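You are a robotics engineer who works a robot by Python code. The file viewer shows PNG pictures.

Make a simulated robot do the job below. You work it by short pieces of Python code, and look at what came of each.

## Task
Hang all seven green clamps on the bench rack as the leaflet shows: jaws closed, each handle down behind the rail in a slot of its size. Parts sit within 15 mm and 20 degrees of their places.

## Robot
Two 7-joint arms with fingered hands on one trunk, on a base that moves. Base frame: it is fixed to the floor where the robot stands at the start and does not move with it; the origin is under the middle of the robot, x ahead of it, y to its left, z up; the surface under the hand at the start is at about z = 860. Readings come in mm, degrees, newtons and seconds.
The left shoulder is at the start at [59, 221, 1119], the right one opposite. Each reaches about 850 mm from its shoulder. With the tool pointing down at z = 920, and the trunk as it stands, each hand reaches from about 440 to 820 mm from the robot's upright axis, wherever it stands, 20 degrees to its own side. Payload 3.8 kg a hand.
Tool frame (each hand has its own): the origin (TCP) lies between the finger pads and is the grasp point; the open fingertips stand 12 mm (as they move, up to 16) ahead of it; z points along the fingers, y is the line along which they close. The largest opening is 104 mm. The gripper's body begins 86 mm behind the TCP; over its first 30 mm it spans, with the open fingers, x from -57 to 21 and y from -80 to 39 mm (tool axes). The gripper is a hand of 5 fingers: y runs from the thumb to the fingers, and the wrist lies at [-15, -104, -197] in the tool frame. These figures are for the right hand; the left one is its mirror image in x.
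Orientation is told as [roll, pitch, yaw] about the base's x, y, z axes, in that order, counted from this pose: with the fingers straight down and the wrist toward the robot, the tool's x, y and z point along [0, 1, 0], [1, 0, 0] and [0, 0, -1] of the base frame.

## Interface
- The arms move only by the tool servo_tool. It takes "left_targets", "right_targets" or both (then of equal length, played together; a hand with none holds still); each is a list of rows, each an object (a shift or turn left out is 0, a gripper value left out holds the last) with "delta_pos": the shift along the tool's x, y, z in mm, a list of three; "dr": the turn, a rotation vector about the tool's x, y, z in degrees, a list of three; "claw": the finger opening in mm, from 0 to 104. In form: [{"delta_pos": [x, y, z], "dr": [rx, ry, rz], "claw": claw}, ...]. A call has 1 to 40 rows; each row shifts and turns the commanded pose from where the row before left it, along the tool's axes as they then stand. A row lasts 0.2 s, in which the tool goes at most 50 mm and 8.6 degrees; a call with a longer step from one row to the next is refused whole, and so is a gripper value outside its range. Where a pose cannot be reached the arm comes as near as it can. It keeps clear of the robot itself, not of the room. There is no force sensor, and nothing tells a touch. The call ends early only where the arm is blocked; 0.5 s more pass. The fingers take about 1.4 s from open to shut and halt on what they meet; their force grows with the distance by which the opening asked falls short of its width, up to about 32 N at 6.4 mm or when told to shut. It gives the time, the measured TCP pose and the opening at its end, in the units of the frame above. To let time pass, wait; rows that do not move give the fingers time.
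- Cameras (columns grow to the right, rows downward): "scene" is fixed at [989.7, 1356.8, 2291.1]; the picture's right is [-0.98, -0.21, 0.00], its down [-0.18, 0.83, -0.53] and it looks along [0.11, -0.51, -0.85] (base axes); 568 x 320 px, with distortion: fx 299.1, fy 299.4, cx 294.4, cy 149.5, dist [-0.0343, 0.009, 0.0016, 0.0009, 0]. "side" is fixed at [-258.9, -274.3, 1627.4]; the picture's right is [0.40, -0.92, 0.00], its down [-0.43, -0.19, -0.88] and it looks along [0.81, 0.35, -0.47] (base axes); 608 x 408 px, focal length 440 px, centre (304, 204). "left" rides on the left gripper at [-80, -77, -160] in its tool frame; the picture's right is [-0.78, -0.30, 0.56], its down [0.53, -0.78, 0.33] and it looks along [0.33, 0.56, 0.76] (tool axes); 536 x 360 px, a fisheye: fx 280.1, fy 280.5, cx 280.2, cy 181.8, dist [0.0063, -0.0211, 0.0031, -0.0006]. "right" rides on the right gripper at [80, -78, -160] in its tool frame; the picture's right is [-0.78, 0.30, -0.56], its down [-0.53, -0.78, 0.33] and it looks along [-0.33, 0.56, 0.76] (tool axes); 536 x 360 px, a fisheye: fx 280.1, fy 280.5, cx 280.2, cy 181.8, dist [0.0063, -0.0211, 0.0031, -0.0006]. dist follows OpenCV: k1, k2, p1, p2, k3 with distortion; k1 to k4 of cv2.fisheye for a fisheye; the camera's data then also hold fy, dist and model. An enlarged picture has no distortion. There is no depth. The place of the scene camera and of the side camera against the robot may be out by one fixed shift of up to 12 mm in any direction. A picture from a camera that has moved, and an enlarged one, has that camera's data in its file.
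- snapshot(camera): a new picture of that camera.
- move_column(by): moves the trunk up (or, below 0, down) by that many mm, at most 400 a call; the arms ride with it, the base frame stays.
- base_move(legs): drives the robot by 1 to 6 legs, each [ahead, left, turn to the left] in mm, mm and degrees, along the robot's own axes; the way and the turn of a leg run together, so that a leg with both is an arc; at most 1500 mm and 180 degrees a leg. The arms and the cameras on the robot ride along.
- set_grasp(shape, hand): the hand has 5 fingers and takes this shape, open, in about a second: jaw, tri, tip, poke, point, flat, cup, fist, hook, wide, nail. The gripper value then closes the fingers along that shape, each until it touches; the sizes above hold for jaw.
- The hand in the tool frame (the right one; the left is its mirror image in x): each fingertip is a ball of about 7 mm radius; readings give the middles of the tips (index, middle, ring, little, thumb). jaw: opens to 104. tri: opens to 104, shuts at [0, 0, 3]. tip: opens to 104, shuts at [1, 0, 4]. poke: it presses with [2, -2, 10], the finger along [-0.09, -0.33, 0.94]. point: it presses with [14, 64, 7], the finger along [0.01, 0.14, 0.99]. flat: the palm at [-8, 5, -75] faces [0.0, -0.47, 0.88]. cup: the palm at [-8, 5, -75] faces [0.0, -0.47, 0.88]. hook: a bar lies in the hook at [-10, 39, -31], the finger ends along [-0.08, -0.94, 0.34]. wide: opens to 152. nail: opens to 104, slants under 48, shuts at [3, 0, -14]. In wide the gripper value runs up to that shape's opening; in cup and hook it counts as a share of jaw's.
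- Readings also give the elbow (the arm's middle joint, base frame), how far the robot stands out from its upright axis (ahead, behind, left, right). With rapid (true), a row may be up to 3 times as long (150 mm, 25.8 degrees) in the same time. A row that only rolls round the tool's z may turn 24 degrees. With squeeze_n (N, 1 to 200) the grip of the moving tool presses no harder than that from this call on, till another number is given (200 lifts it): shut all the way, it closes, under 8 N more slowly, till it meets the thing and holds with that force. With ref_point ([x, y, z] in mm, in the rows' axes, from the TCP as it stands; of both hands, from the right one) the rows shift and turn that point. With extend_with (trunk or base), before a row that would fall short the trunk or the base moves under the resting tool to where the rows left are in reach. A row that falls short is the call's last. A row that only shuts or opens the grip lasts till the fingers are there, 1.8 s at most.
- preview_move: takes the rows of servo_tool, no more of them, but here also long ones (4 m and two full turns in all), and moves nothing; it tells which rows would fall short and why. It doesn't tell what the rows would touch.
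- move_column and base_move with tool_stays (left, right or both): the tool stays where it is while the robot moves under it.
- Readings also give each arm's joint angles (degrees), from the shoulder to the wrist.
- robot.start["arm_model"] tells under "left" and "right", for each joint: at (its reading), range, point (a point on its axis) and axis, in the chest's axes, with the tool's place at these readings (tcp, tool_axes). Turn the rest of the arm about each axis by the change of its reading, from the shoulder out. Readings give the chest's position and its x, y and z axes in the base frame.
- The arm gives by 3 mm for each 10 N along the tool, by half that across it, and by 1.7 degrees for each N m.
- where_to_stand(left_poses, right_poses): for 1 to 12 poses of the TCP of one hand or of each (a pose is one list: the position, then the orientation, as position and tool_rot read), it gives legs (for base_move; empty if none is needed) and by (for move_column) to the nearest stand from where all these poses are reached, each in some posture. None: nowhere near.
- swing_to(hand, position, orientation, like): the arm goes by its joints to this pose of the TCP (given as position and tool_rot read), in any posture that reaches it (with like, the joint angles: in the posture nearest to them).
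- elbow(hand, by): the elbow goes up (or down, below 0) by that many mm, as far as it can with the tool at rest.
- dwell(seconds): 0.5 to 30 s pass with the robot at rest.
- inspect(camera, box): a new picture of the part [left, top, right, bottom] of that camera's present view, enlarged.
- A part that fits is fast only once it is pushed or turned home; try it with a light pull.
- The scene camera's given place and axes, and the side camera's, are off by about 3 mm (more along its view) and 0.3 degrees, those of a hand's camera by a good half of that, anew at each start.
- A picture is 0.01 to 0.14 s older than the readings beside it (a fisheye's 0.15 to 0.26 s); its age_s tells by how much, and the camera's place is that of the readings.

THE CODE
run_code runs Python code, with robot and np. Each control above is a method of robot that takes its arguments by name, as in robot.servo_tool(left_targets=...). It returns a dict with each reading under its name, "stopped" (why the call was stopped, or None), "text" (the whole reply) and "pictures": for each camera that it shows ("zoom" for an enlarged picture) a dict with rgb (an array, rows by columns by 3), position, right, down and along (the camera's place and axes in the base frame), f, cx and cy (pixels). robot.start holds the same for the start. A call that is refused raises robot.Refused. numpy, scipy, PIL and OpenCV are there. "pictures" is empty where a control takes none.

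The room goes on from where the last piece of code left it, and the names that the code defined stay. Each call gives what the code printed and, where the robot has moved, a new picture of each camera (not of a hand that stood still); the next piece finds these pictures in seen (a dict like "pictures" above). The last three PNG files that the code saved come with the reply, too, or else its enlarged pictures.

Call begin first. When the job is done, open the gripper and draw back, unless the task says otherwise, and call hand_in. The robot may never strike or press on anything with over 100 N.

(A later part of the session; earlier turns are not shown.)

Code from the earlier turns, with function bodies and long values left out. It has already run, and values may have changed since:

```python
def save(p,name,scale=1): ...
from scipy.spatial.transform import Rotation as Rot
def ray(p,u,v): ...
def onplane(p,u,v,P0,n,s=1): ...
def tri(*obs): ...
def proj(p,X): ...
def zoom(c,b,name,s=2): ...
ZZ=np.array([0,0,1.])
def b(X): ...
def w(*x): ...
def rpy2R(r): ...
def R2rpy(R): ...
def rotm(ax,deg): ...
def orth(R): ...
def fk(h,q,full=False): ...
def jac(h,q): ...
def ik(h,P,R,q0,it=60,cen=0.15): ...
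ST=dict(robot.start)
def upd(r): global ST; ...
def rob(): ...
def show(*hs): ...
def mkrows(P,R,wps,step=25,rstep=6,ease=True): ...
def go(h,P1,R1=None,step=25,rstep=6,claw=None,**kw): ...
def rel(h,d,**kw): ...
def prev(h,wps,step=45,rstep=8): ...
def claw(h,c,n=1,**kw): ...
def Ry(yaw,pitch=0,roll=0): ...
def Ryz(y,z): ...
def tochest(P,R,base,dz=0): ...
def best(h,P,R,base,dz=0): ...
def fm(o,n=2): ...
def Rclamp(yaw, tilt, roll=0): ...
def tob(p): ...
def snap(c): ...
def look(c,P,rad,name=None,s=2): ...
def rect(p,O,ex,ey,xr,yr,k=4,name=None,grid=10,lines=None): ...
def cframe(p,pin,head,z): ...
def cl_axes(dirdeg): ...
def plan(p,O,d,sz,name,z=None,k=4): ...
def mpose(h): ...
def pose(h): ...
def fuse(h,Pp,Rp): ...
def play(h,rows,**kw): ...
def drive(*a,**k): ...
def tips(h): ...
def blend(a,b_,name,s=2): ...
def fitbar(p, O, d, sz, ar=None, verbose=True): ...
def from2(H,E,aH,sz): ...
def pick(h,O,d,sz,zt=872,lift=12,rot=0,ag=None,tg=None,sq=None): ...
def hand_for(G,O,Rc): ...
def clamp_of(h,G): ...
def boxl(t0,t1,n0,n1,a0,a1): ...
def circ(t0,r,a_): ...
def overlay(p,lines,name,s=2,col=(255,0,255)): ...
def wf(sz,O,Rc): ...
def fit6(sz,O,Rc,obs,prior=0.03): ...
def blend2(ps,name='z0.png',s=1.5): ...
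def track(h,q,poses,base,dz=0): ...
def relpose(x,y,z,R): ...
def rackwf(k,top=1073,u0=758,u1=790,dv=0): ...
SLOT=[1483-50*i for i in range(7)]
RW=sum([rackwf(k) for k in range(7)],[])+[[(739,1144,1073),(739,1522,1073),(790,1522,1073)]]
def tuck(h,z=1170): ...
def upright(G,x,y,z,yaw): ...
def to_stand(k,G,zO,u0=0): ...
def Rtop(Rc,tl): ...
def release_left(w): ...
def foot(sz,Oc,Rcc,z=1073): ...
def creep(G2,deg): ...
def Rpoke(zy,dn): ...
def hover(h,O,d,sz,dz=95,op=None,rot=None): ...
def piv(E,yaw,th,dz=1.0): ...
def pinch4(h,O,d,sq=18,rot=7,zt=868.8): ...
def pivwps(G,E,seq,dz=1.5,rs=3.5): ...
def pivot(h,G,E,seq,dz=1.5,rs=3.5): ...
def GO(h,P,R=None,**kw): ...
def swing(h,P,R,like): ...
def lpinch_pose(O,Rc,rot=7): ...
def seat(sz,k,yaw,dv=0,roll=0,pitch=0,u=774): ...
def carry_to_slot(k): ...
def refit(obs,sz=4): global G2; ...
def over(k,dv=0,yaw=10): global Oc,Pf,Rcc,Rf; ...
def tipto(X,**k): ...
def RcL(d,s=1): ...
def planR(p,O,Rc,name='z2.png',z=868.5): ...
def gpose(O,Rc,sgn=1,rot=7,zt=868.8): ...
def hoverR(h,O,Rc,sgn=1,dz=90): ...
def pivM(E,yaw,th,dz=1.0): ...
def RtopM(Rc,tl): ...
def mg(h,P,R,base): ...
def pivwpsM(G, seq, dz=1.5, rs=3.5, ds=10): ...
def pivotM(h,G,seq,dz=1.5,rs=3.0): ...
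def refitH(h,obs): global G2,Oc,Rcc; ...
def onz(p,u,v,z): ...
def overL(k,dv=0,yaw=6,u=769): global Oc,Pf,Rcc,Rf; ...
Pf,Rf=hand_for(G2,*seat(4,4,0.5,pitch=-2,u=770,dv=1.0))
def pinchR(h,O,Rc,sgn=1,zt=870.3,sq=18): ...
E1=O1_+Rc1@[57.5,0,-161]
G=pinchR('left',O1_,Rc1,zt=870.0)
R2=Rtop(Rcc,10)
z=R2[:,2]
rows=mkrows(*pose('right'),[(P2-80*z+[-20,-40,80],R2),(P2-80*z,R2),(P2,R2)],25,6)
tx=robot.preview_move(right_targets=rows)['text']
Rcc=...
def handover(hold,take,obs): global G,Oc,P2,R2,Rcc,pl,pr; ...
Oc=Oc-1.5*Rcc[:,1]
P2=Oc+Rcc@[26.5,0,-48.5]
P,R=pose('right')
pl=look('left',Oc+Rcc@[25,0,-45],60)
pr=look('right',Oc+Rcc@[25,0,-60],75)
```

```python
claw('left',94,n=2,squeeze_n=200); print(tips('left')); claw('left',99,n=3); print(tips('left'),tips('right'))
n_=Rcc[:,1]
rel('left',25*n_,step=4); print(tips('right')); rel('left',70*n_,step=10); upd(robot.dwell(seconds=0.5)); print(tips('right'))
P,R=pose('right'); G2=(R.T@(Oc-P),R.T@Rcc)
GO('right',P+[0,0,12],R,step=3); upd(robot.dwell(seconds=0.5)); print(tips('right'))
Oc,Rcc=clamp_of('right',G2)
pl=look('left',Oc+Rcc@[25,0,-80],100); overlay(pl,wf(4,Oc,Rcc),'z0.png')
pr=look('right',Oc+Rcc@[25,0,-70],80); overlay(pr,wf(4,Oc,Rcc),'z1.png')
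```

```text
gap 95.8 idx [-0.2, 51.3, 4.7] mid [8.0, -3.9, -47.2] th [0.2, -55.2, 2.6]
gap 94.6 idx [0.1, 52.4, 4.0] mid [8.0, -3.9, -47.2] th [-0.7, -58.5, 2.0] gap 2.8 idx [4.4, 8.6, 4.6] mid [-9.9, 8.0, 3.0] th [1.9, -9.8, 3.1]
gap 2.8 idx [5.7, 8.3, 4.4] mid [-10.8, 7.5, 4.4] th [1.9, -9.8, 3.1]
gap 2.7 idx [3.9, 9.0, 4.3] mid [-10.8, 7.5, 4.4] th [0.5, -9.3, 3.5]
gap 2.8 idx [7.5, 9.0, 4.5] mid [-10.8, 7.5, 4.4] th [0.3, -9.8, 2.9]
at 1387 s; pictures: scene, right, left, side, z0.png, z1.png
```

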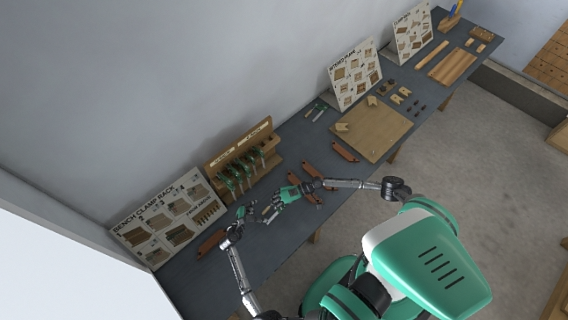

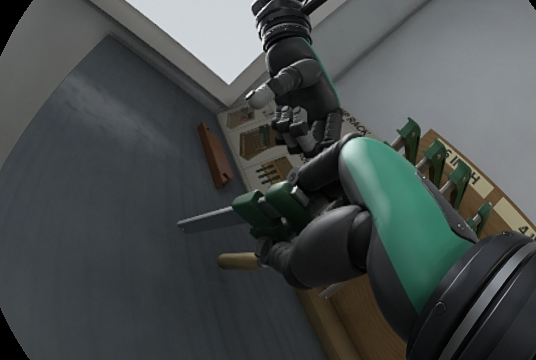

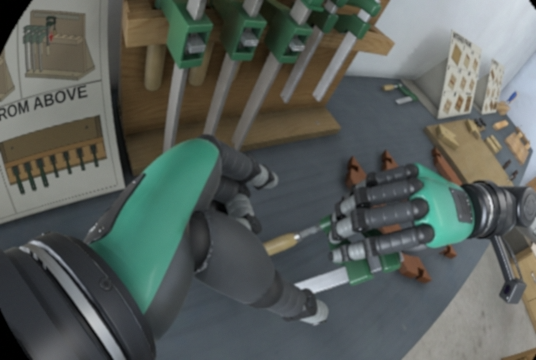

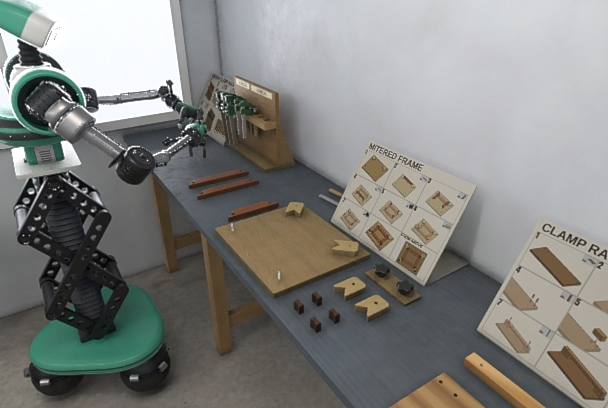

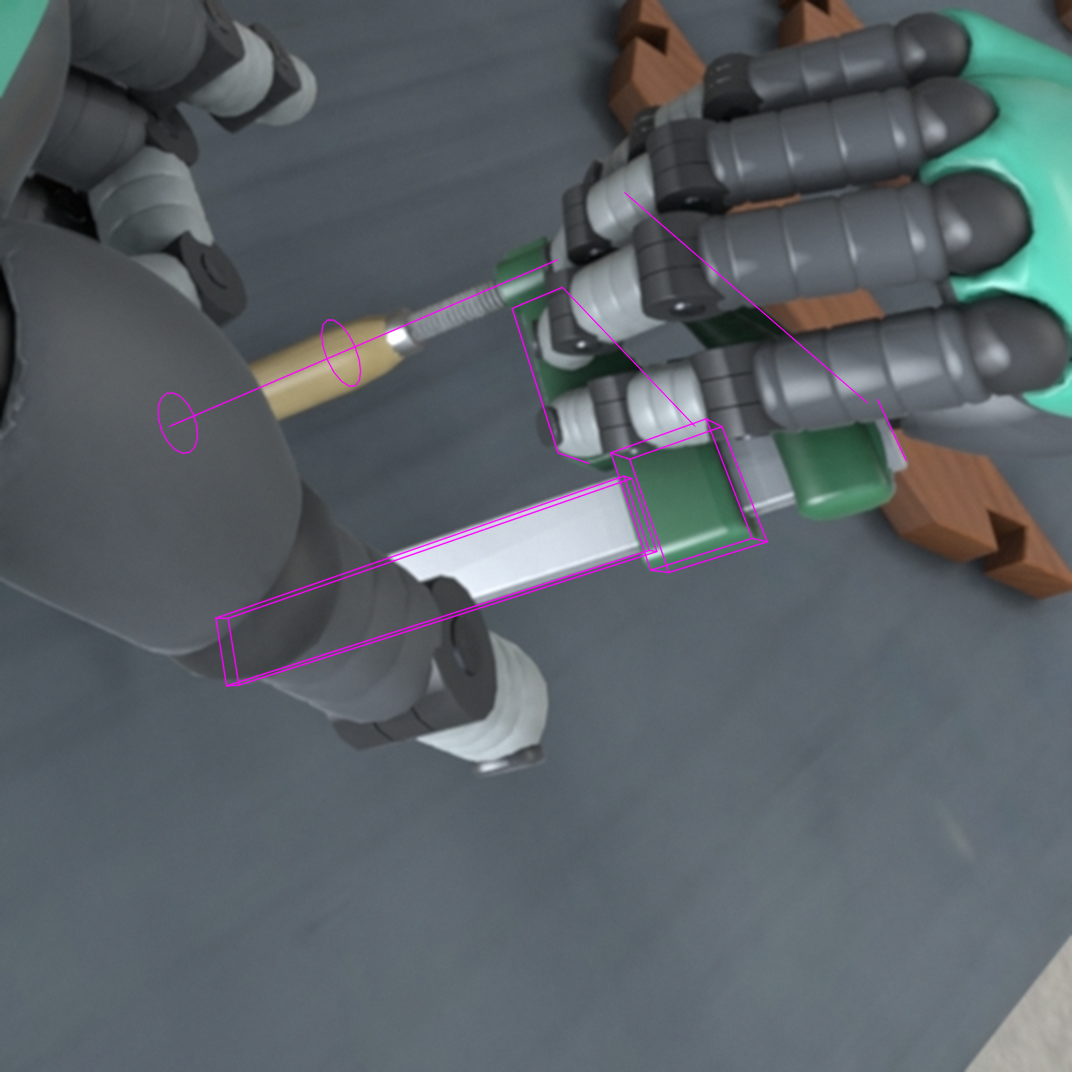

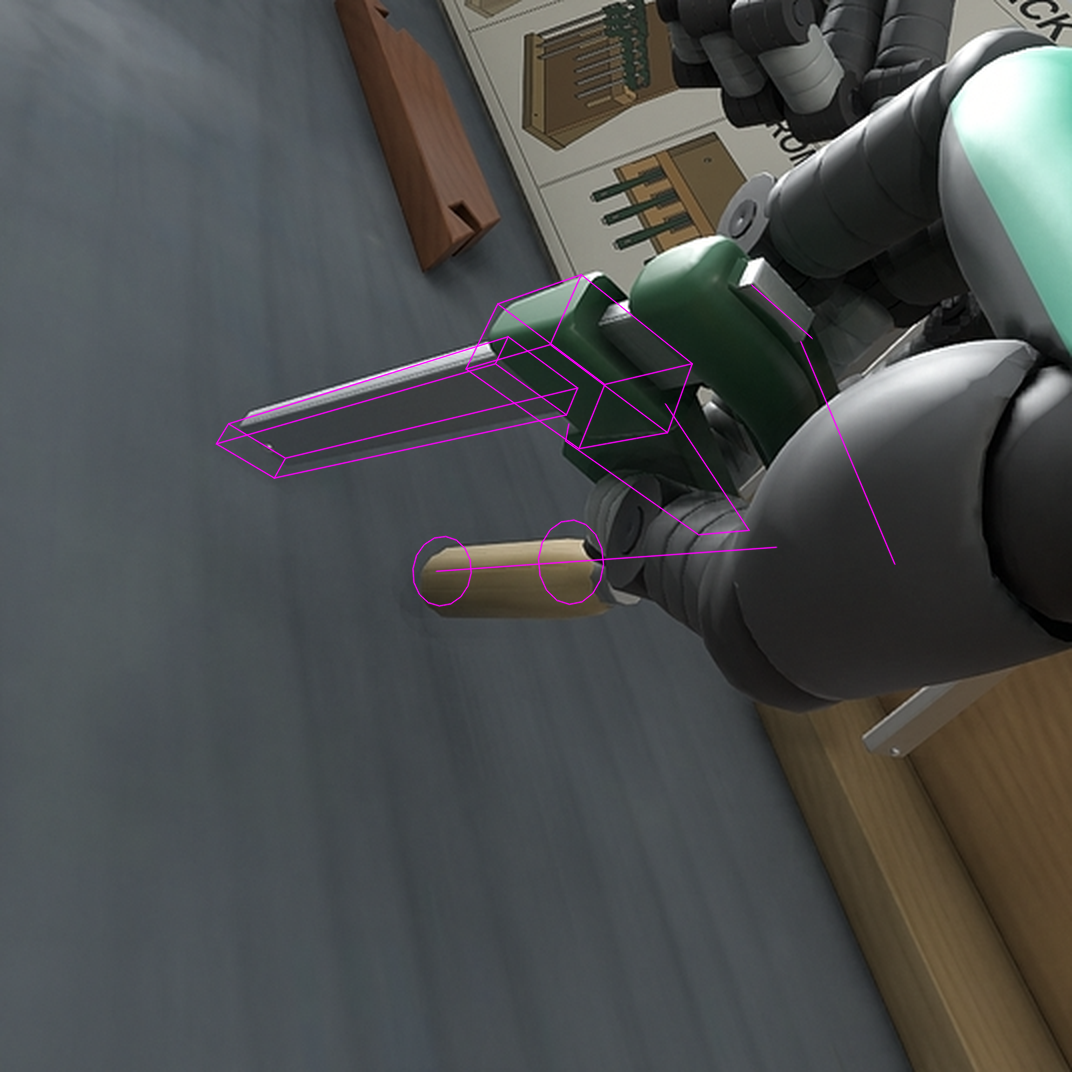

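```python
GO('left',[400,1560,1070],Ry(0,0,-85),step=20,rstep=5)
rows=mkrows(*pose('right'),[hand_for(G2,*piv(E1+[0,-30*s,0],-17,53+37*s,13)) for s in np.linspace(0,1,16)[1:]],50,8,ease=False)
tx=robot.preview_move(right_targets=rows)['text']; print(tx[:100])
assert 'every row' in tx
play('right',rows); upd(robot.dwell(seconds=0.5)); print(tips('right'))
def carry2(k):
    global Pf,Rf,Oc,Rcc,pl,pr
    P,R=pose('right'); GO('right',P+[-20,0,60],R,step=10)
    GO('right',*hand_for(G2,*relpose(450,-260,1110,Rclamp(-30,0))),step=14,rstep=3); print(tips('right'))
    GO('left',*relpose(420,150,1120,Ry(-15,0,-85)),step=25,rstep=6)
    r=drive(-10,SLOT[k]-40,rob()[2]); r=drive(0,SLOT[k]-40,41); print(r.get('stopped'),rob(),tips('right'))
    Pf,Rf=hand_for(G2,*seat(4,k,10,pitch=-2,u=770))
    GO('right',Pf+[-150,-10,120],Rf,step=16,rstep=3); GO('right',Pf+[-45,0,116],Rf,step=10)
    GO('left',[430,SLOT[k]+190,1070],Ry(30,0,-95),step=25); upd(robot.dwell(seconds=0.5)); print(tips('right')); show()
    Oc,Rcc=clamp_of('right',G2)
    pl=look('left',Oc+Rcc@[25,0,-90],110); pr=look('right',Oc+Rcc@[25,0,-80],85)
    overlay(pl,wf(4,Oc,Rcc),'z0.png'); overlay(pr,wf(4,Oc,Rcc)+RW,'z1.png')
carry2(5)
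```

```text
every row is in reach
right fingertips at the last pose, as now bent (base frame): [[1222.0, 889.0, 
gap 3.0 idx [5.4, 9.3, 3.7] mid [-10.8, 7.5, 4.4] th [0.2, -10.0, 3.2]
gap 3.5 idx [4.4, 8.3, 3.5] mid [-10.8, 7.5, 4.4] th [0.2, -10.0, 3.2]
None [   1.9 1193.6   41.1] gap 2.5 idx [4.4, 8.3, 3.5] mid [-10.4, 7.9, 3.3] th [0.4, -11.0, 3.1]
gap 2.3 idx [4.7, 9.1, 4.0] mid [-10.9, 8.0, 4.3] th [0.5, -10.9, 3.3]
t 1418.9 robot [   1.9 1193.6   41. ] chest [ -14.5 1181.3 1278.6] travel [-351.0, 105.0] out [599.0, 358.0, 376.0, 558.0]
left [ 430.6 1423.3 1070.1] rpy [-94.9  -0.1  30. ] gap 94.8 q [ 25.  20. -42.  92. 116. -24.   9.] elbow [ -85. 1515. 1028.]
right [ 693.6 1226.3 1202.3] rpy [-12.   0. 100.] gap 2.3 q [ 79.  64. -49.  69.  99. -86. -59.] elbow [ 438.  946. 1264.]
at 1419 s; pictures: scene, right, left, side, z0.png, z1.png
```

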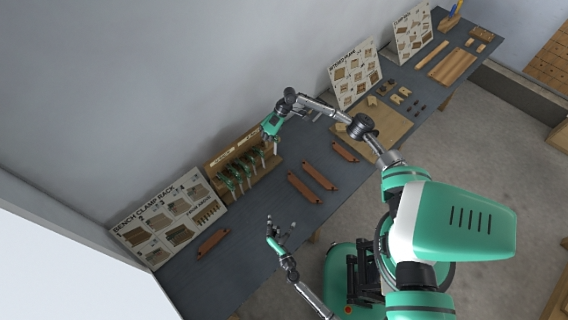

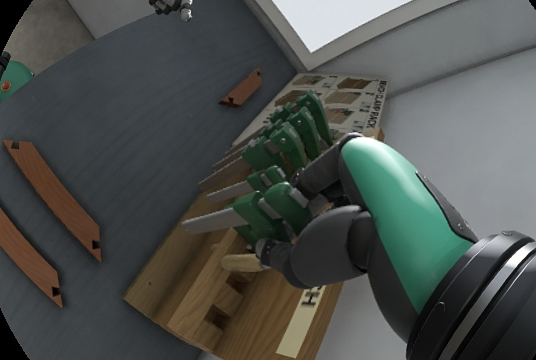

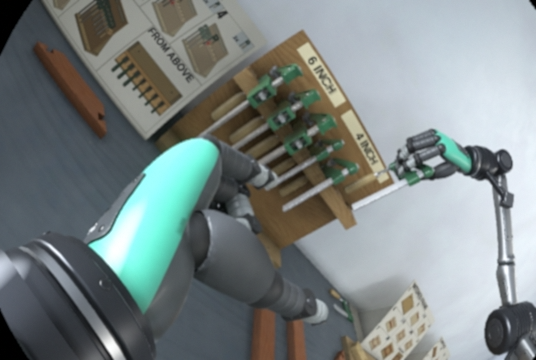

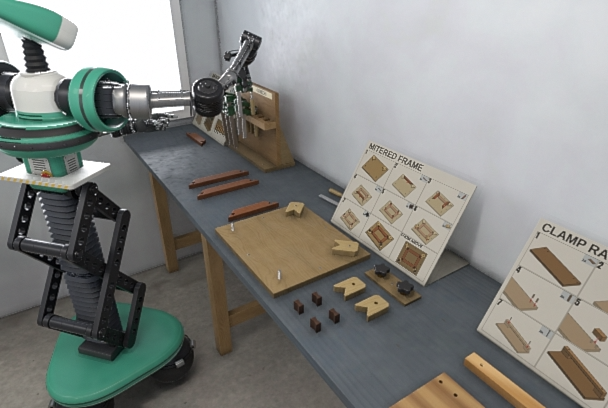

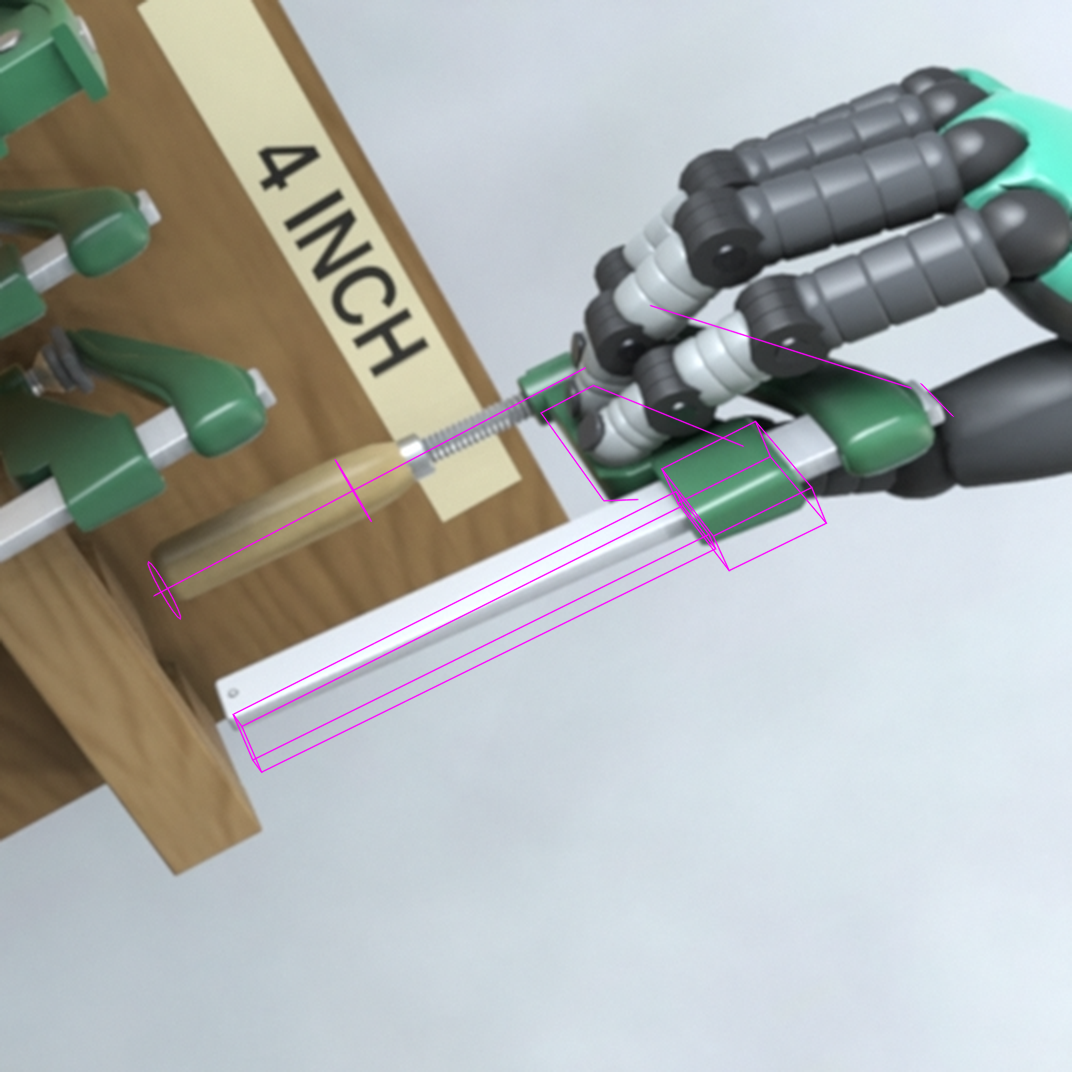

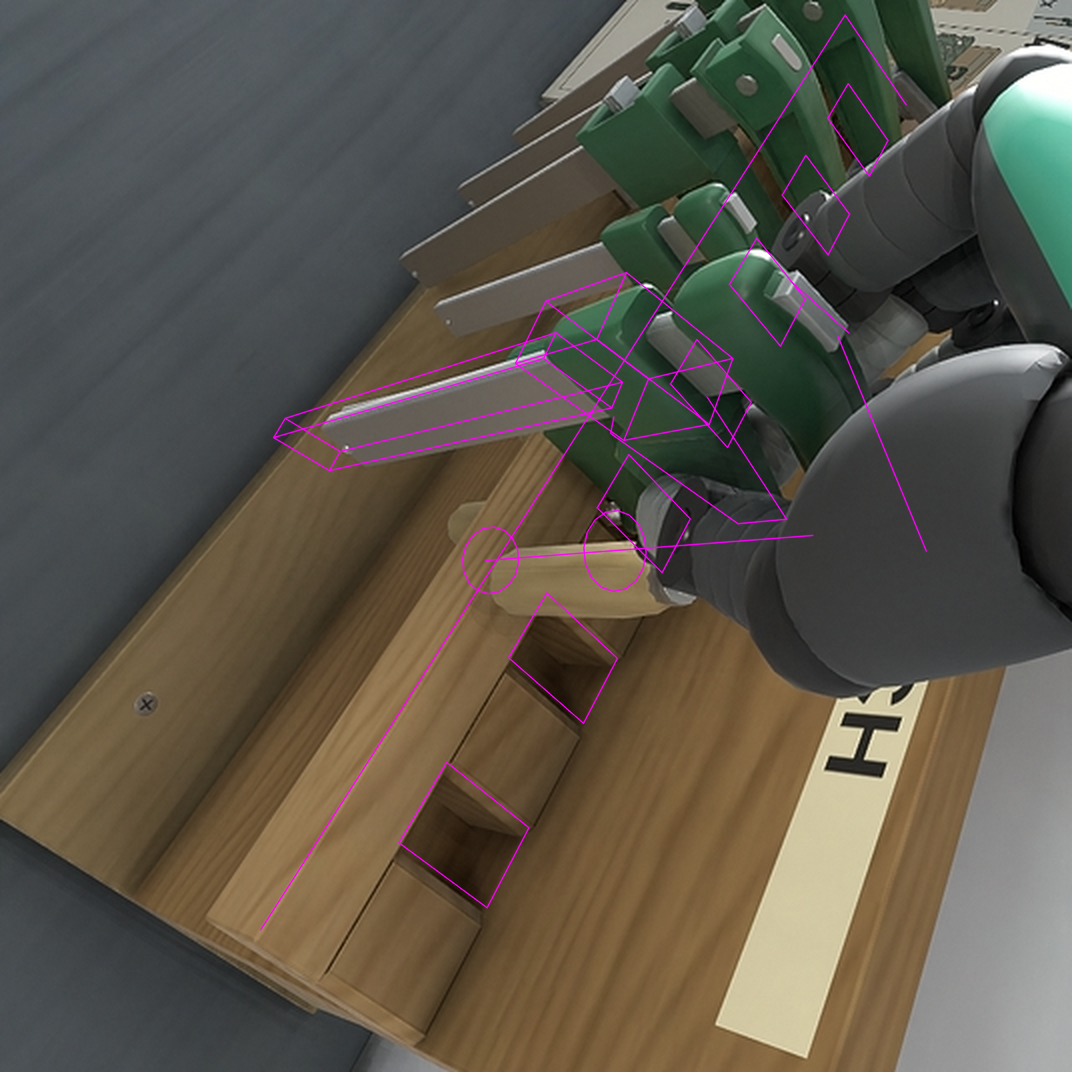

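```python
refitH('right',[(pl,'top',930,402),(pl,'fer',417,455),(pl,'pin+',232,692),(pl,'hc',175,574),(pr,'top',816,310),(pr,'pin-',346,449),(pr,'hc',518,581),(pr,'fer',670,576)])
def overR(k,dv=0,yaw=10,u=770):
    global Pf,Rf,Oc,Rcc,pl,pr
    Pf,Rf=hand_for(G2,*seat(4,k,yaw,pitch=-2,u=u,dv=dv)); print(Pf,R2rpy(Rf))
    print('heel',[ (Pf+Rf@x).round() for x in ([-58,-20,-88],[-58,20,-70],[-52,30,-40],[-50,10,-12])],'knuckles',[(Pf+Rf@x).round() for x in ([6,41,-38],[-11,54,-34],[-28,48,-36],[-11,32,-8])])
    GO('right',Pf+[-10,0,114],Rf,step=7,rstep=2); GO('right',Pf+[0,0,106],Rf,step=4); upd(robot.dwell(seconds=0.5))
    Oc,Rcc=clamp_of('right',G2); HE=Oc+Rcc@[57.5,0,-164]; print(HE,tips('right'))
    pr=look('right',HE,38); overlay(pr,wf(4,Oc,Rcc)+RW+foot(4,Oc,Rcc),'z1.png')
    pl=look('left',Oc+Rcc@[25,0,-90],110); overlay(pl,wf(4,Oc,Rcc),'z0.png')
overR(5,yaw=8)
```

```text
O [ 666.5 1221.7 1249.6] rpy [ 2.6 -4.5  1.8] res [0.5 1.  1.1 1.1 0.4 0.2 0.2 0.1]
[ 2.  -2.6 -8. ] [ 0.4  0.3 -0.6]
[array([ 18. ,   9.8, -54.2]), array([ 33.5,  11. , -52.5]), array([ 24.9,  -9.3, -52.3])]
[ 735.5 1228.2 1086.4] [ -9.2   2.2 106.1]
heel [array([ 782., 1225., 1183.]), array([ 773., 1263., 1164.]), array([ 770., 1271., 1133.]), array([ 778., 1252., 1106.])] knuckles [array([ 712., 1266., 1121.]), array([ 725., 1283., 1120.]), array([ 743., 1282., 1125.]), array([ 736., 1262., 1095.])]
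[ 774.4 1232.2 1079.8] gap 2.5 idx [7.3, 7.7, 3.7] mid [-11.2, 7.6, 2.5] th [0.5, -10.9, 3.3]
at 1423 s; pictures: scene, right, side, z1.png, z0.png
```

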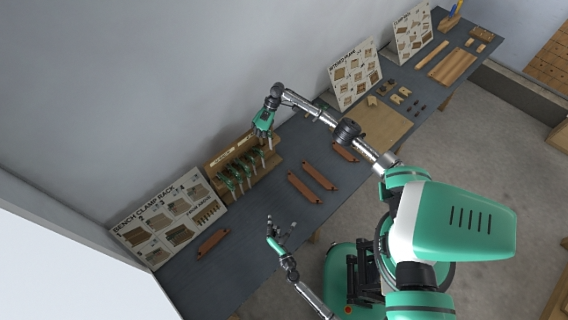

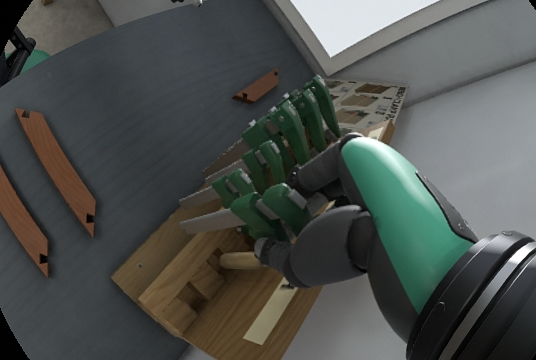

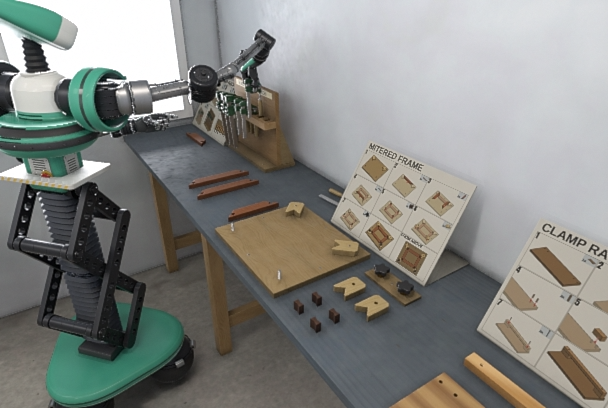

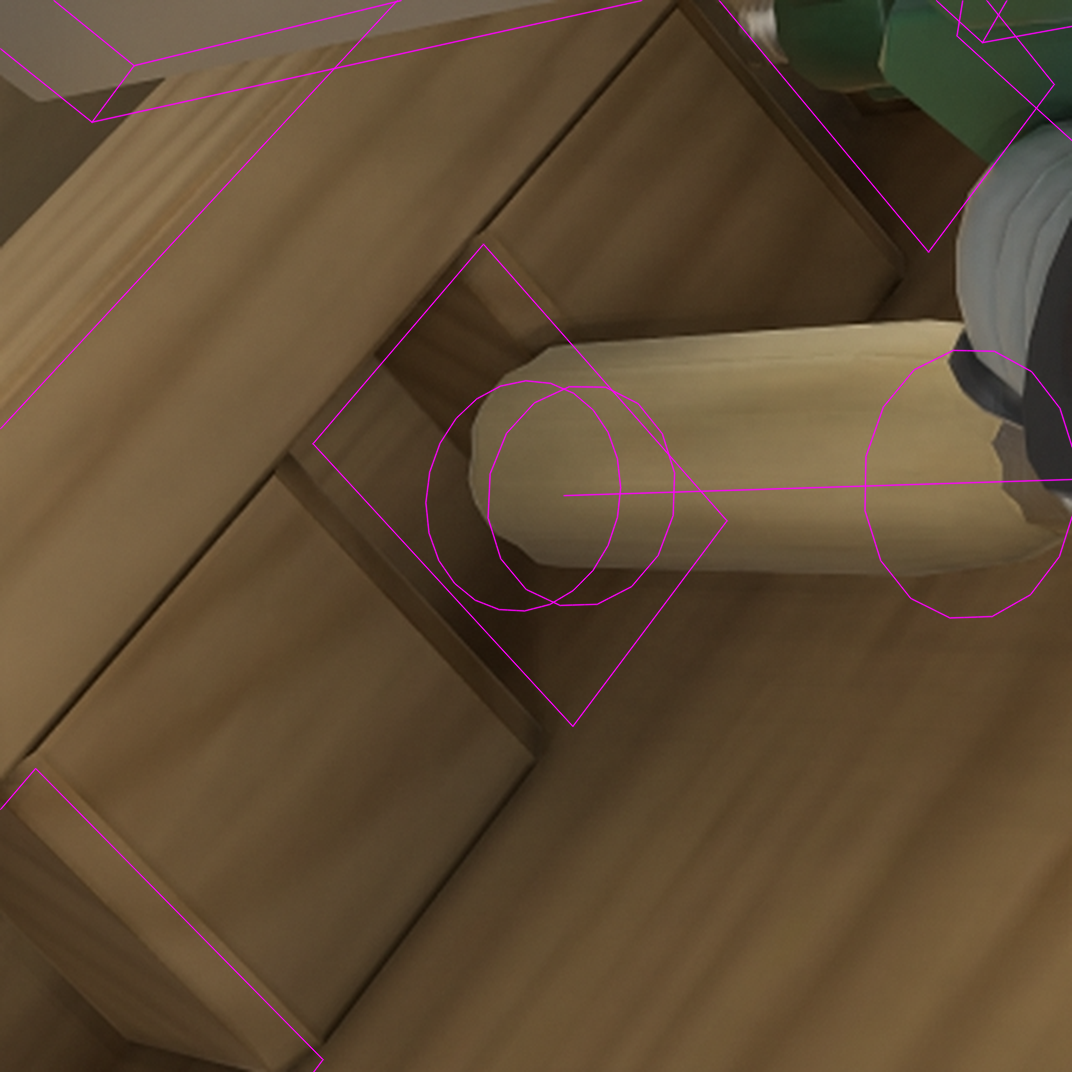

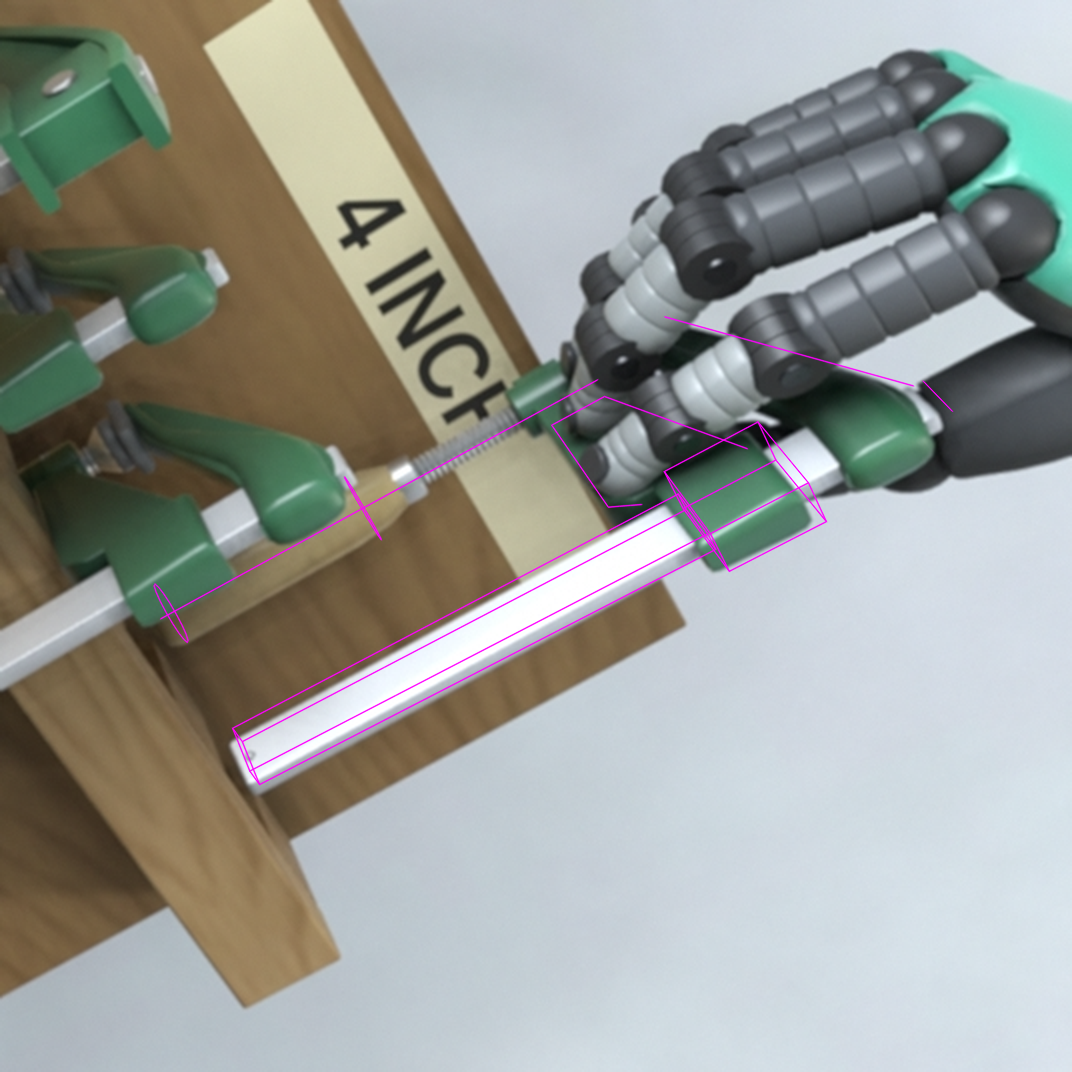

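```python
Pf,Rf=hand_for(G2,*seat(4,5,10,pitch=-2,u=769.5,dv=-1.3))
GO('right',Pf+[0,0,104],Rf,step=2,rstep=1); upd(robot.dwell(seconds=0.5))
Oc,Rcc=clamp_of('right',G2); HE=Oc+Rcc@[57.5,0,-164]; pr=look('right',HE,38); overlay(pr,wf(4,Oc,Rcc)+RW+foot(4,Oc,Rcc),'z2.png')
GO('right',Pf+[0,0,88],Rf,step=2.5); upd(robot.dwell(seconds=0.5)); print(tips('right'),mpose('right')[0]-Pf)
Oc,Rcc=clamp_of('right',G2)
pr=look('right',Oc+Rcc@[40,0,-100],80); overlay(pr,wf(4,Oc,Rcc)+RW,'z1.png')
pl=look('left',Oc+Rcc@[25,0,-90],120); overlay(pl,wf(4,Oc,Rcc),'z0.png')
```

```text
gap 2.2 idx [7.1, 8.0, 4.6] mid [-10.9, 8.6, 4.7] th [1.3, -10.9, 3.3] [ 1.3  0.2 87.6]
at 1427 s; pictures: scene, right, side, z2.png, z1.png, z0.png
```

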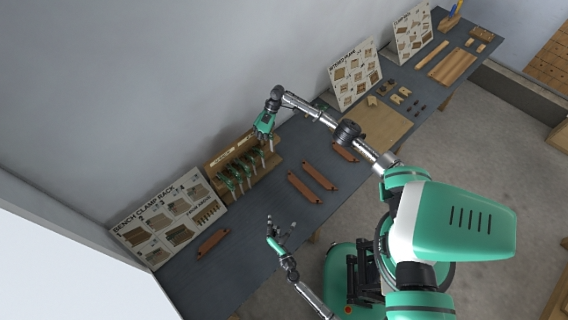

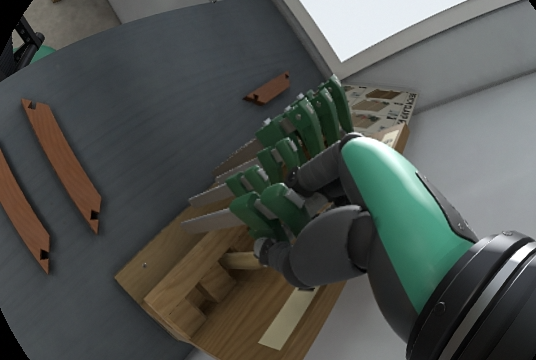

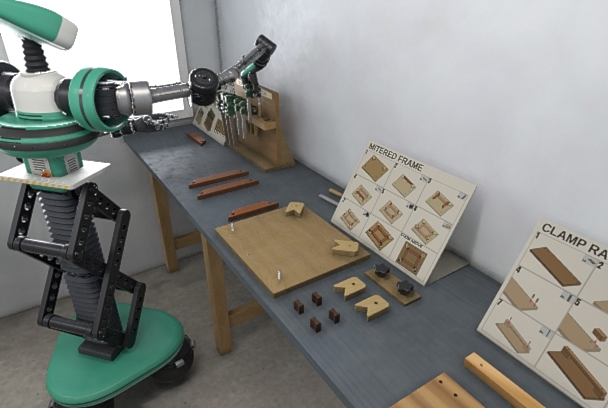

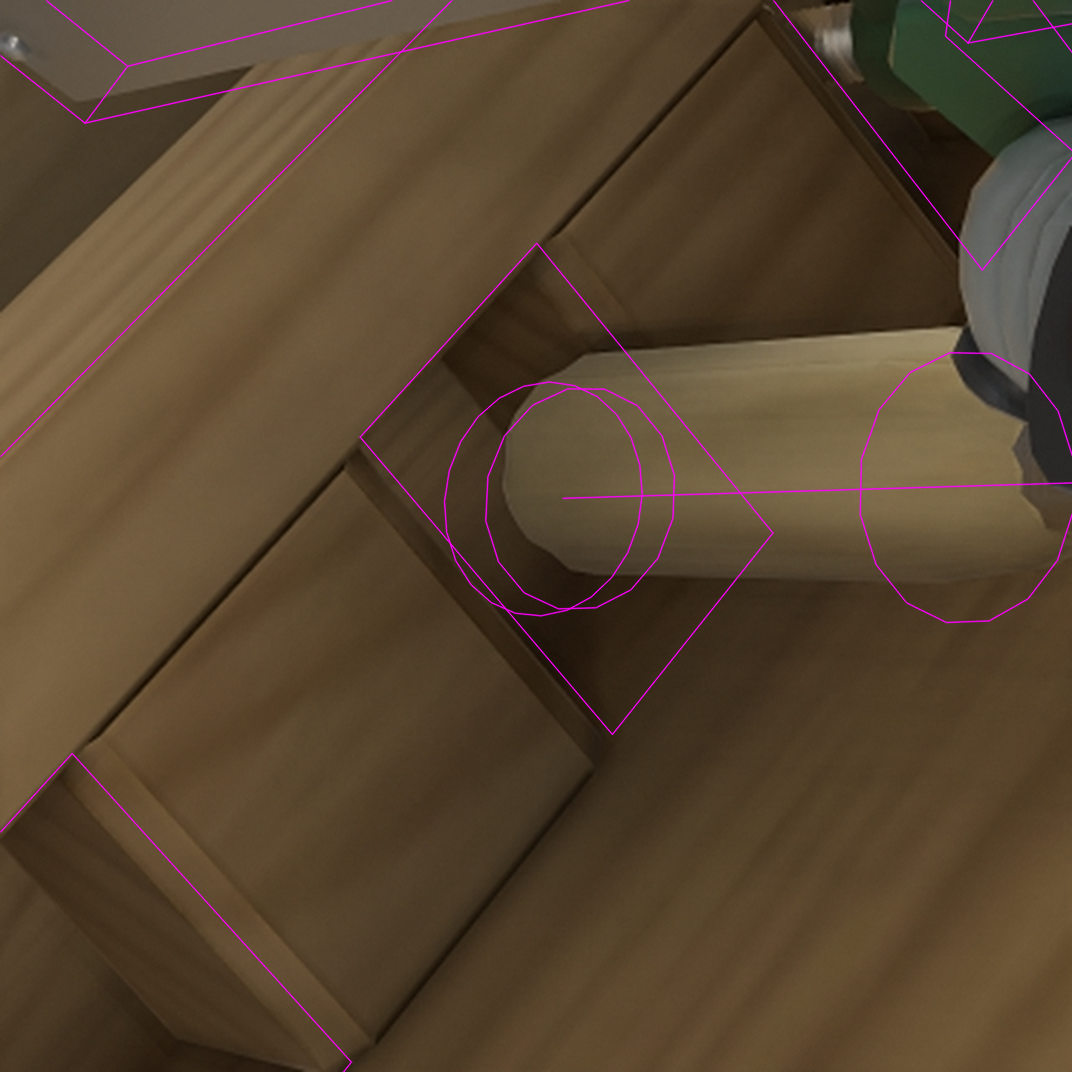

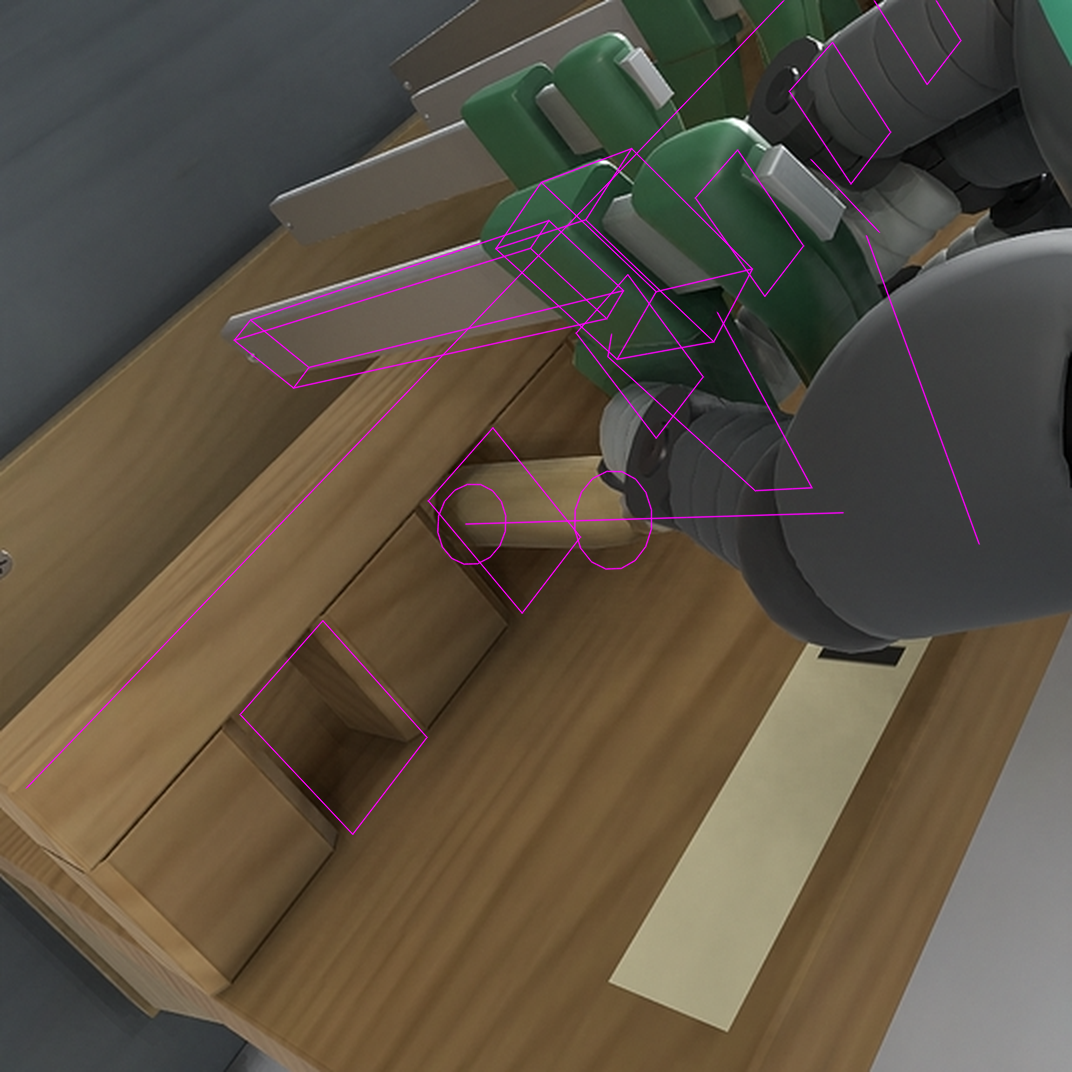

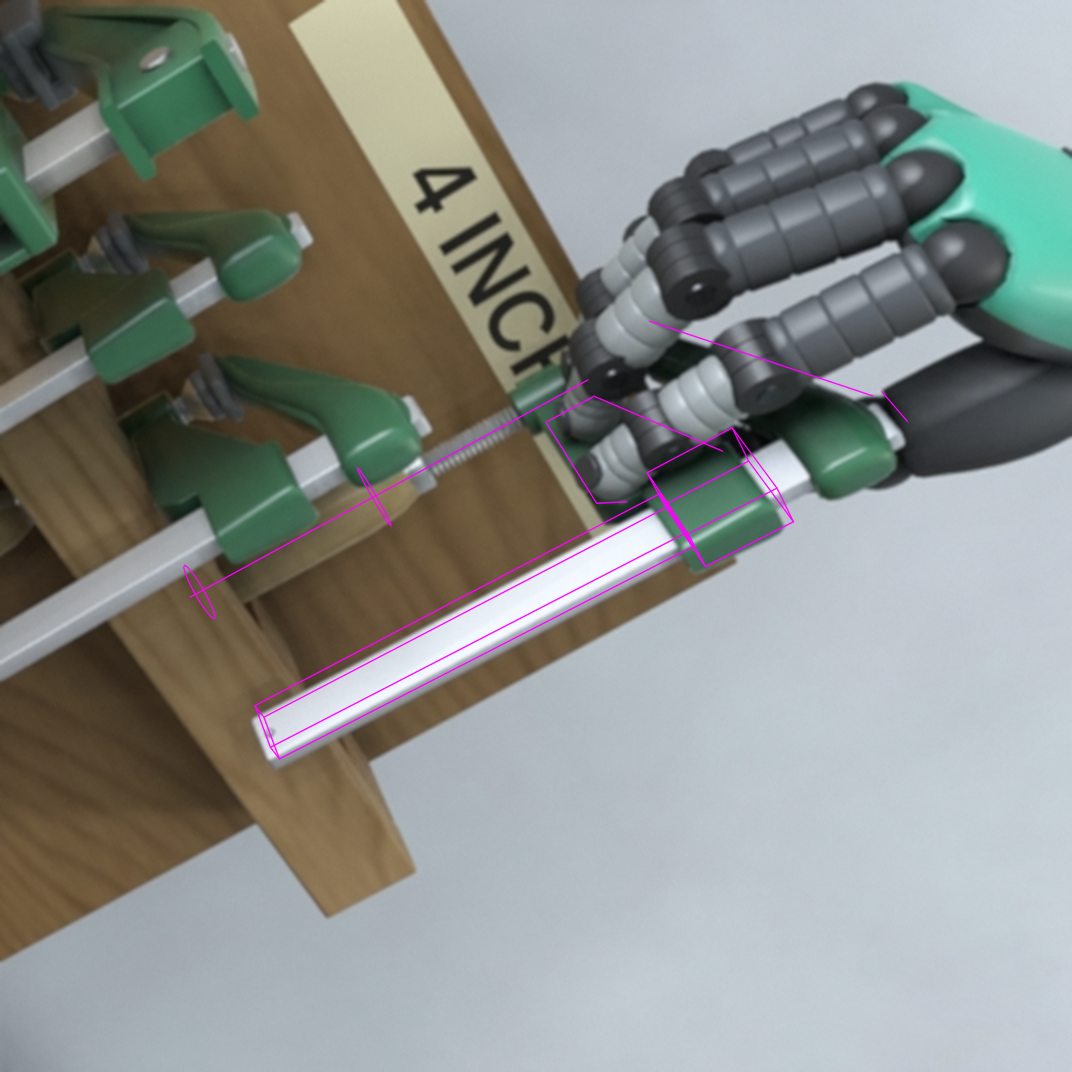

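```python
def seatP(k,s,yaw,roll,dv,u=770.2,pitch=-2):
    Rr=rotm([1,0,0],roll)@rotm(ZZ,yaw)@rotm([0,1,0],pitch)
    return hand_for(G2,np.array([u,SLOT[k]-1.5+dv,1057])-Rr@[57.5,0,-80-s],Rr)
GO('right',*seatP(5,55,10,0,-1.0),step=4); GO('right',*seatP(5,32,10,5,-1.0),step=3,rstep=1); print(tips('right'))
Pq,Rq=seatP(5,14,10,5,-1.0); GO('right',Pq,Rq,step=3); upd(robot.dwell(seconds=0.5)); print(tips('right'),mpose('right')[0]-Pq)
Pf,Rf=seatP(5,0,10,5,-1.0); print('heel',[ (Pf+Rf@x).round() for x in ([-58,-20,-88],[-58,20,-70],[-52,30,-40],[-50,10,-12])],'knuckles',[(Pf+Rf@x).round() for x in ([6,39,-38],[-11,51,-34],[-28,46,-36])],'thumb tip',Pf+Rf@[0,-10,3])
Oc,Rcc=clamp_of('right',G2)
pr=look('right',Oc+Rcc@[30,20,-50],90); overlay(pr,wf(4,Oc,Rcc)+RW,'z1.png')
pl=look('left',Oc+Rcc@[25,0,-50],110); overlay(pl,wf(4,Oc,Rcc),'z0.png')
ps=look('scene',Oc+Rcc@[25,20,-10],100); save(ps,'z2.png',2)
```

```text
gap 1.4 idx [5.8, 8.2, 4.7] mid [-10.9, 8.6, 4.7] th [1.3, -10.9, 3.3]
gap 1.9 idx [6.0, 9.0, 5.5] mid [-9.8, 8.3, 4.2] th [1.3, -10.1, 3.0] [-0.2  0.3  1.2]
heel [array([ 781., 1213., 1182.]), array([ 772., 1253., 1166.]), array([ 768., 1263., 1136.]), array([ 777., 1247., 1107.])] knuckles [array([ 711., 1255., 1124.]), array([ 724., 1272., 1124.]), array([ 741., 1272., 1129.])] thumb tip [ 738.9 1214.2 1082.5]
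at 1435 s; pictures: scene, right, side, z1.png, z0.png, z2.png
```

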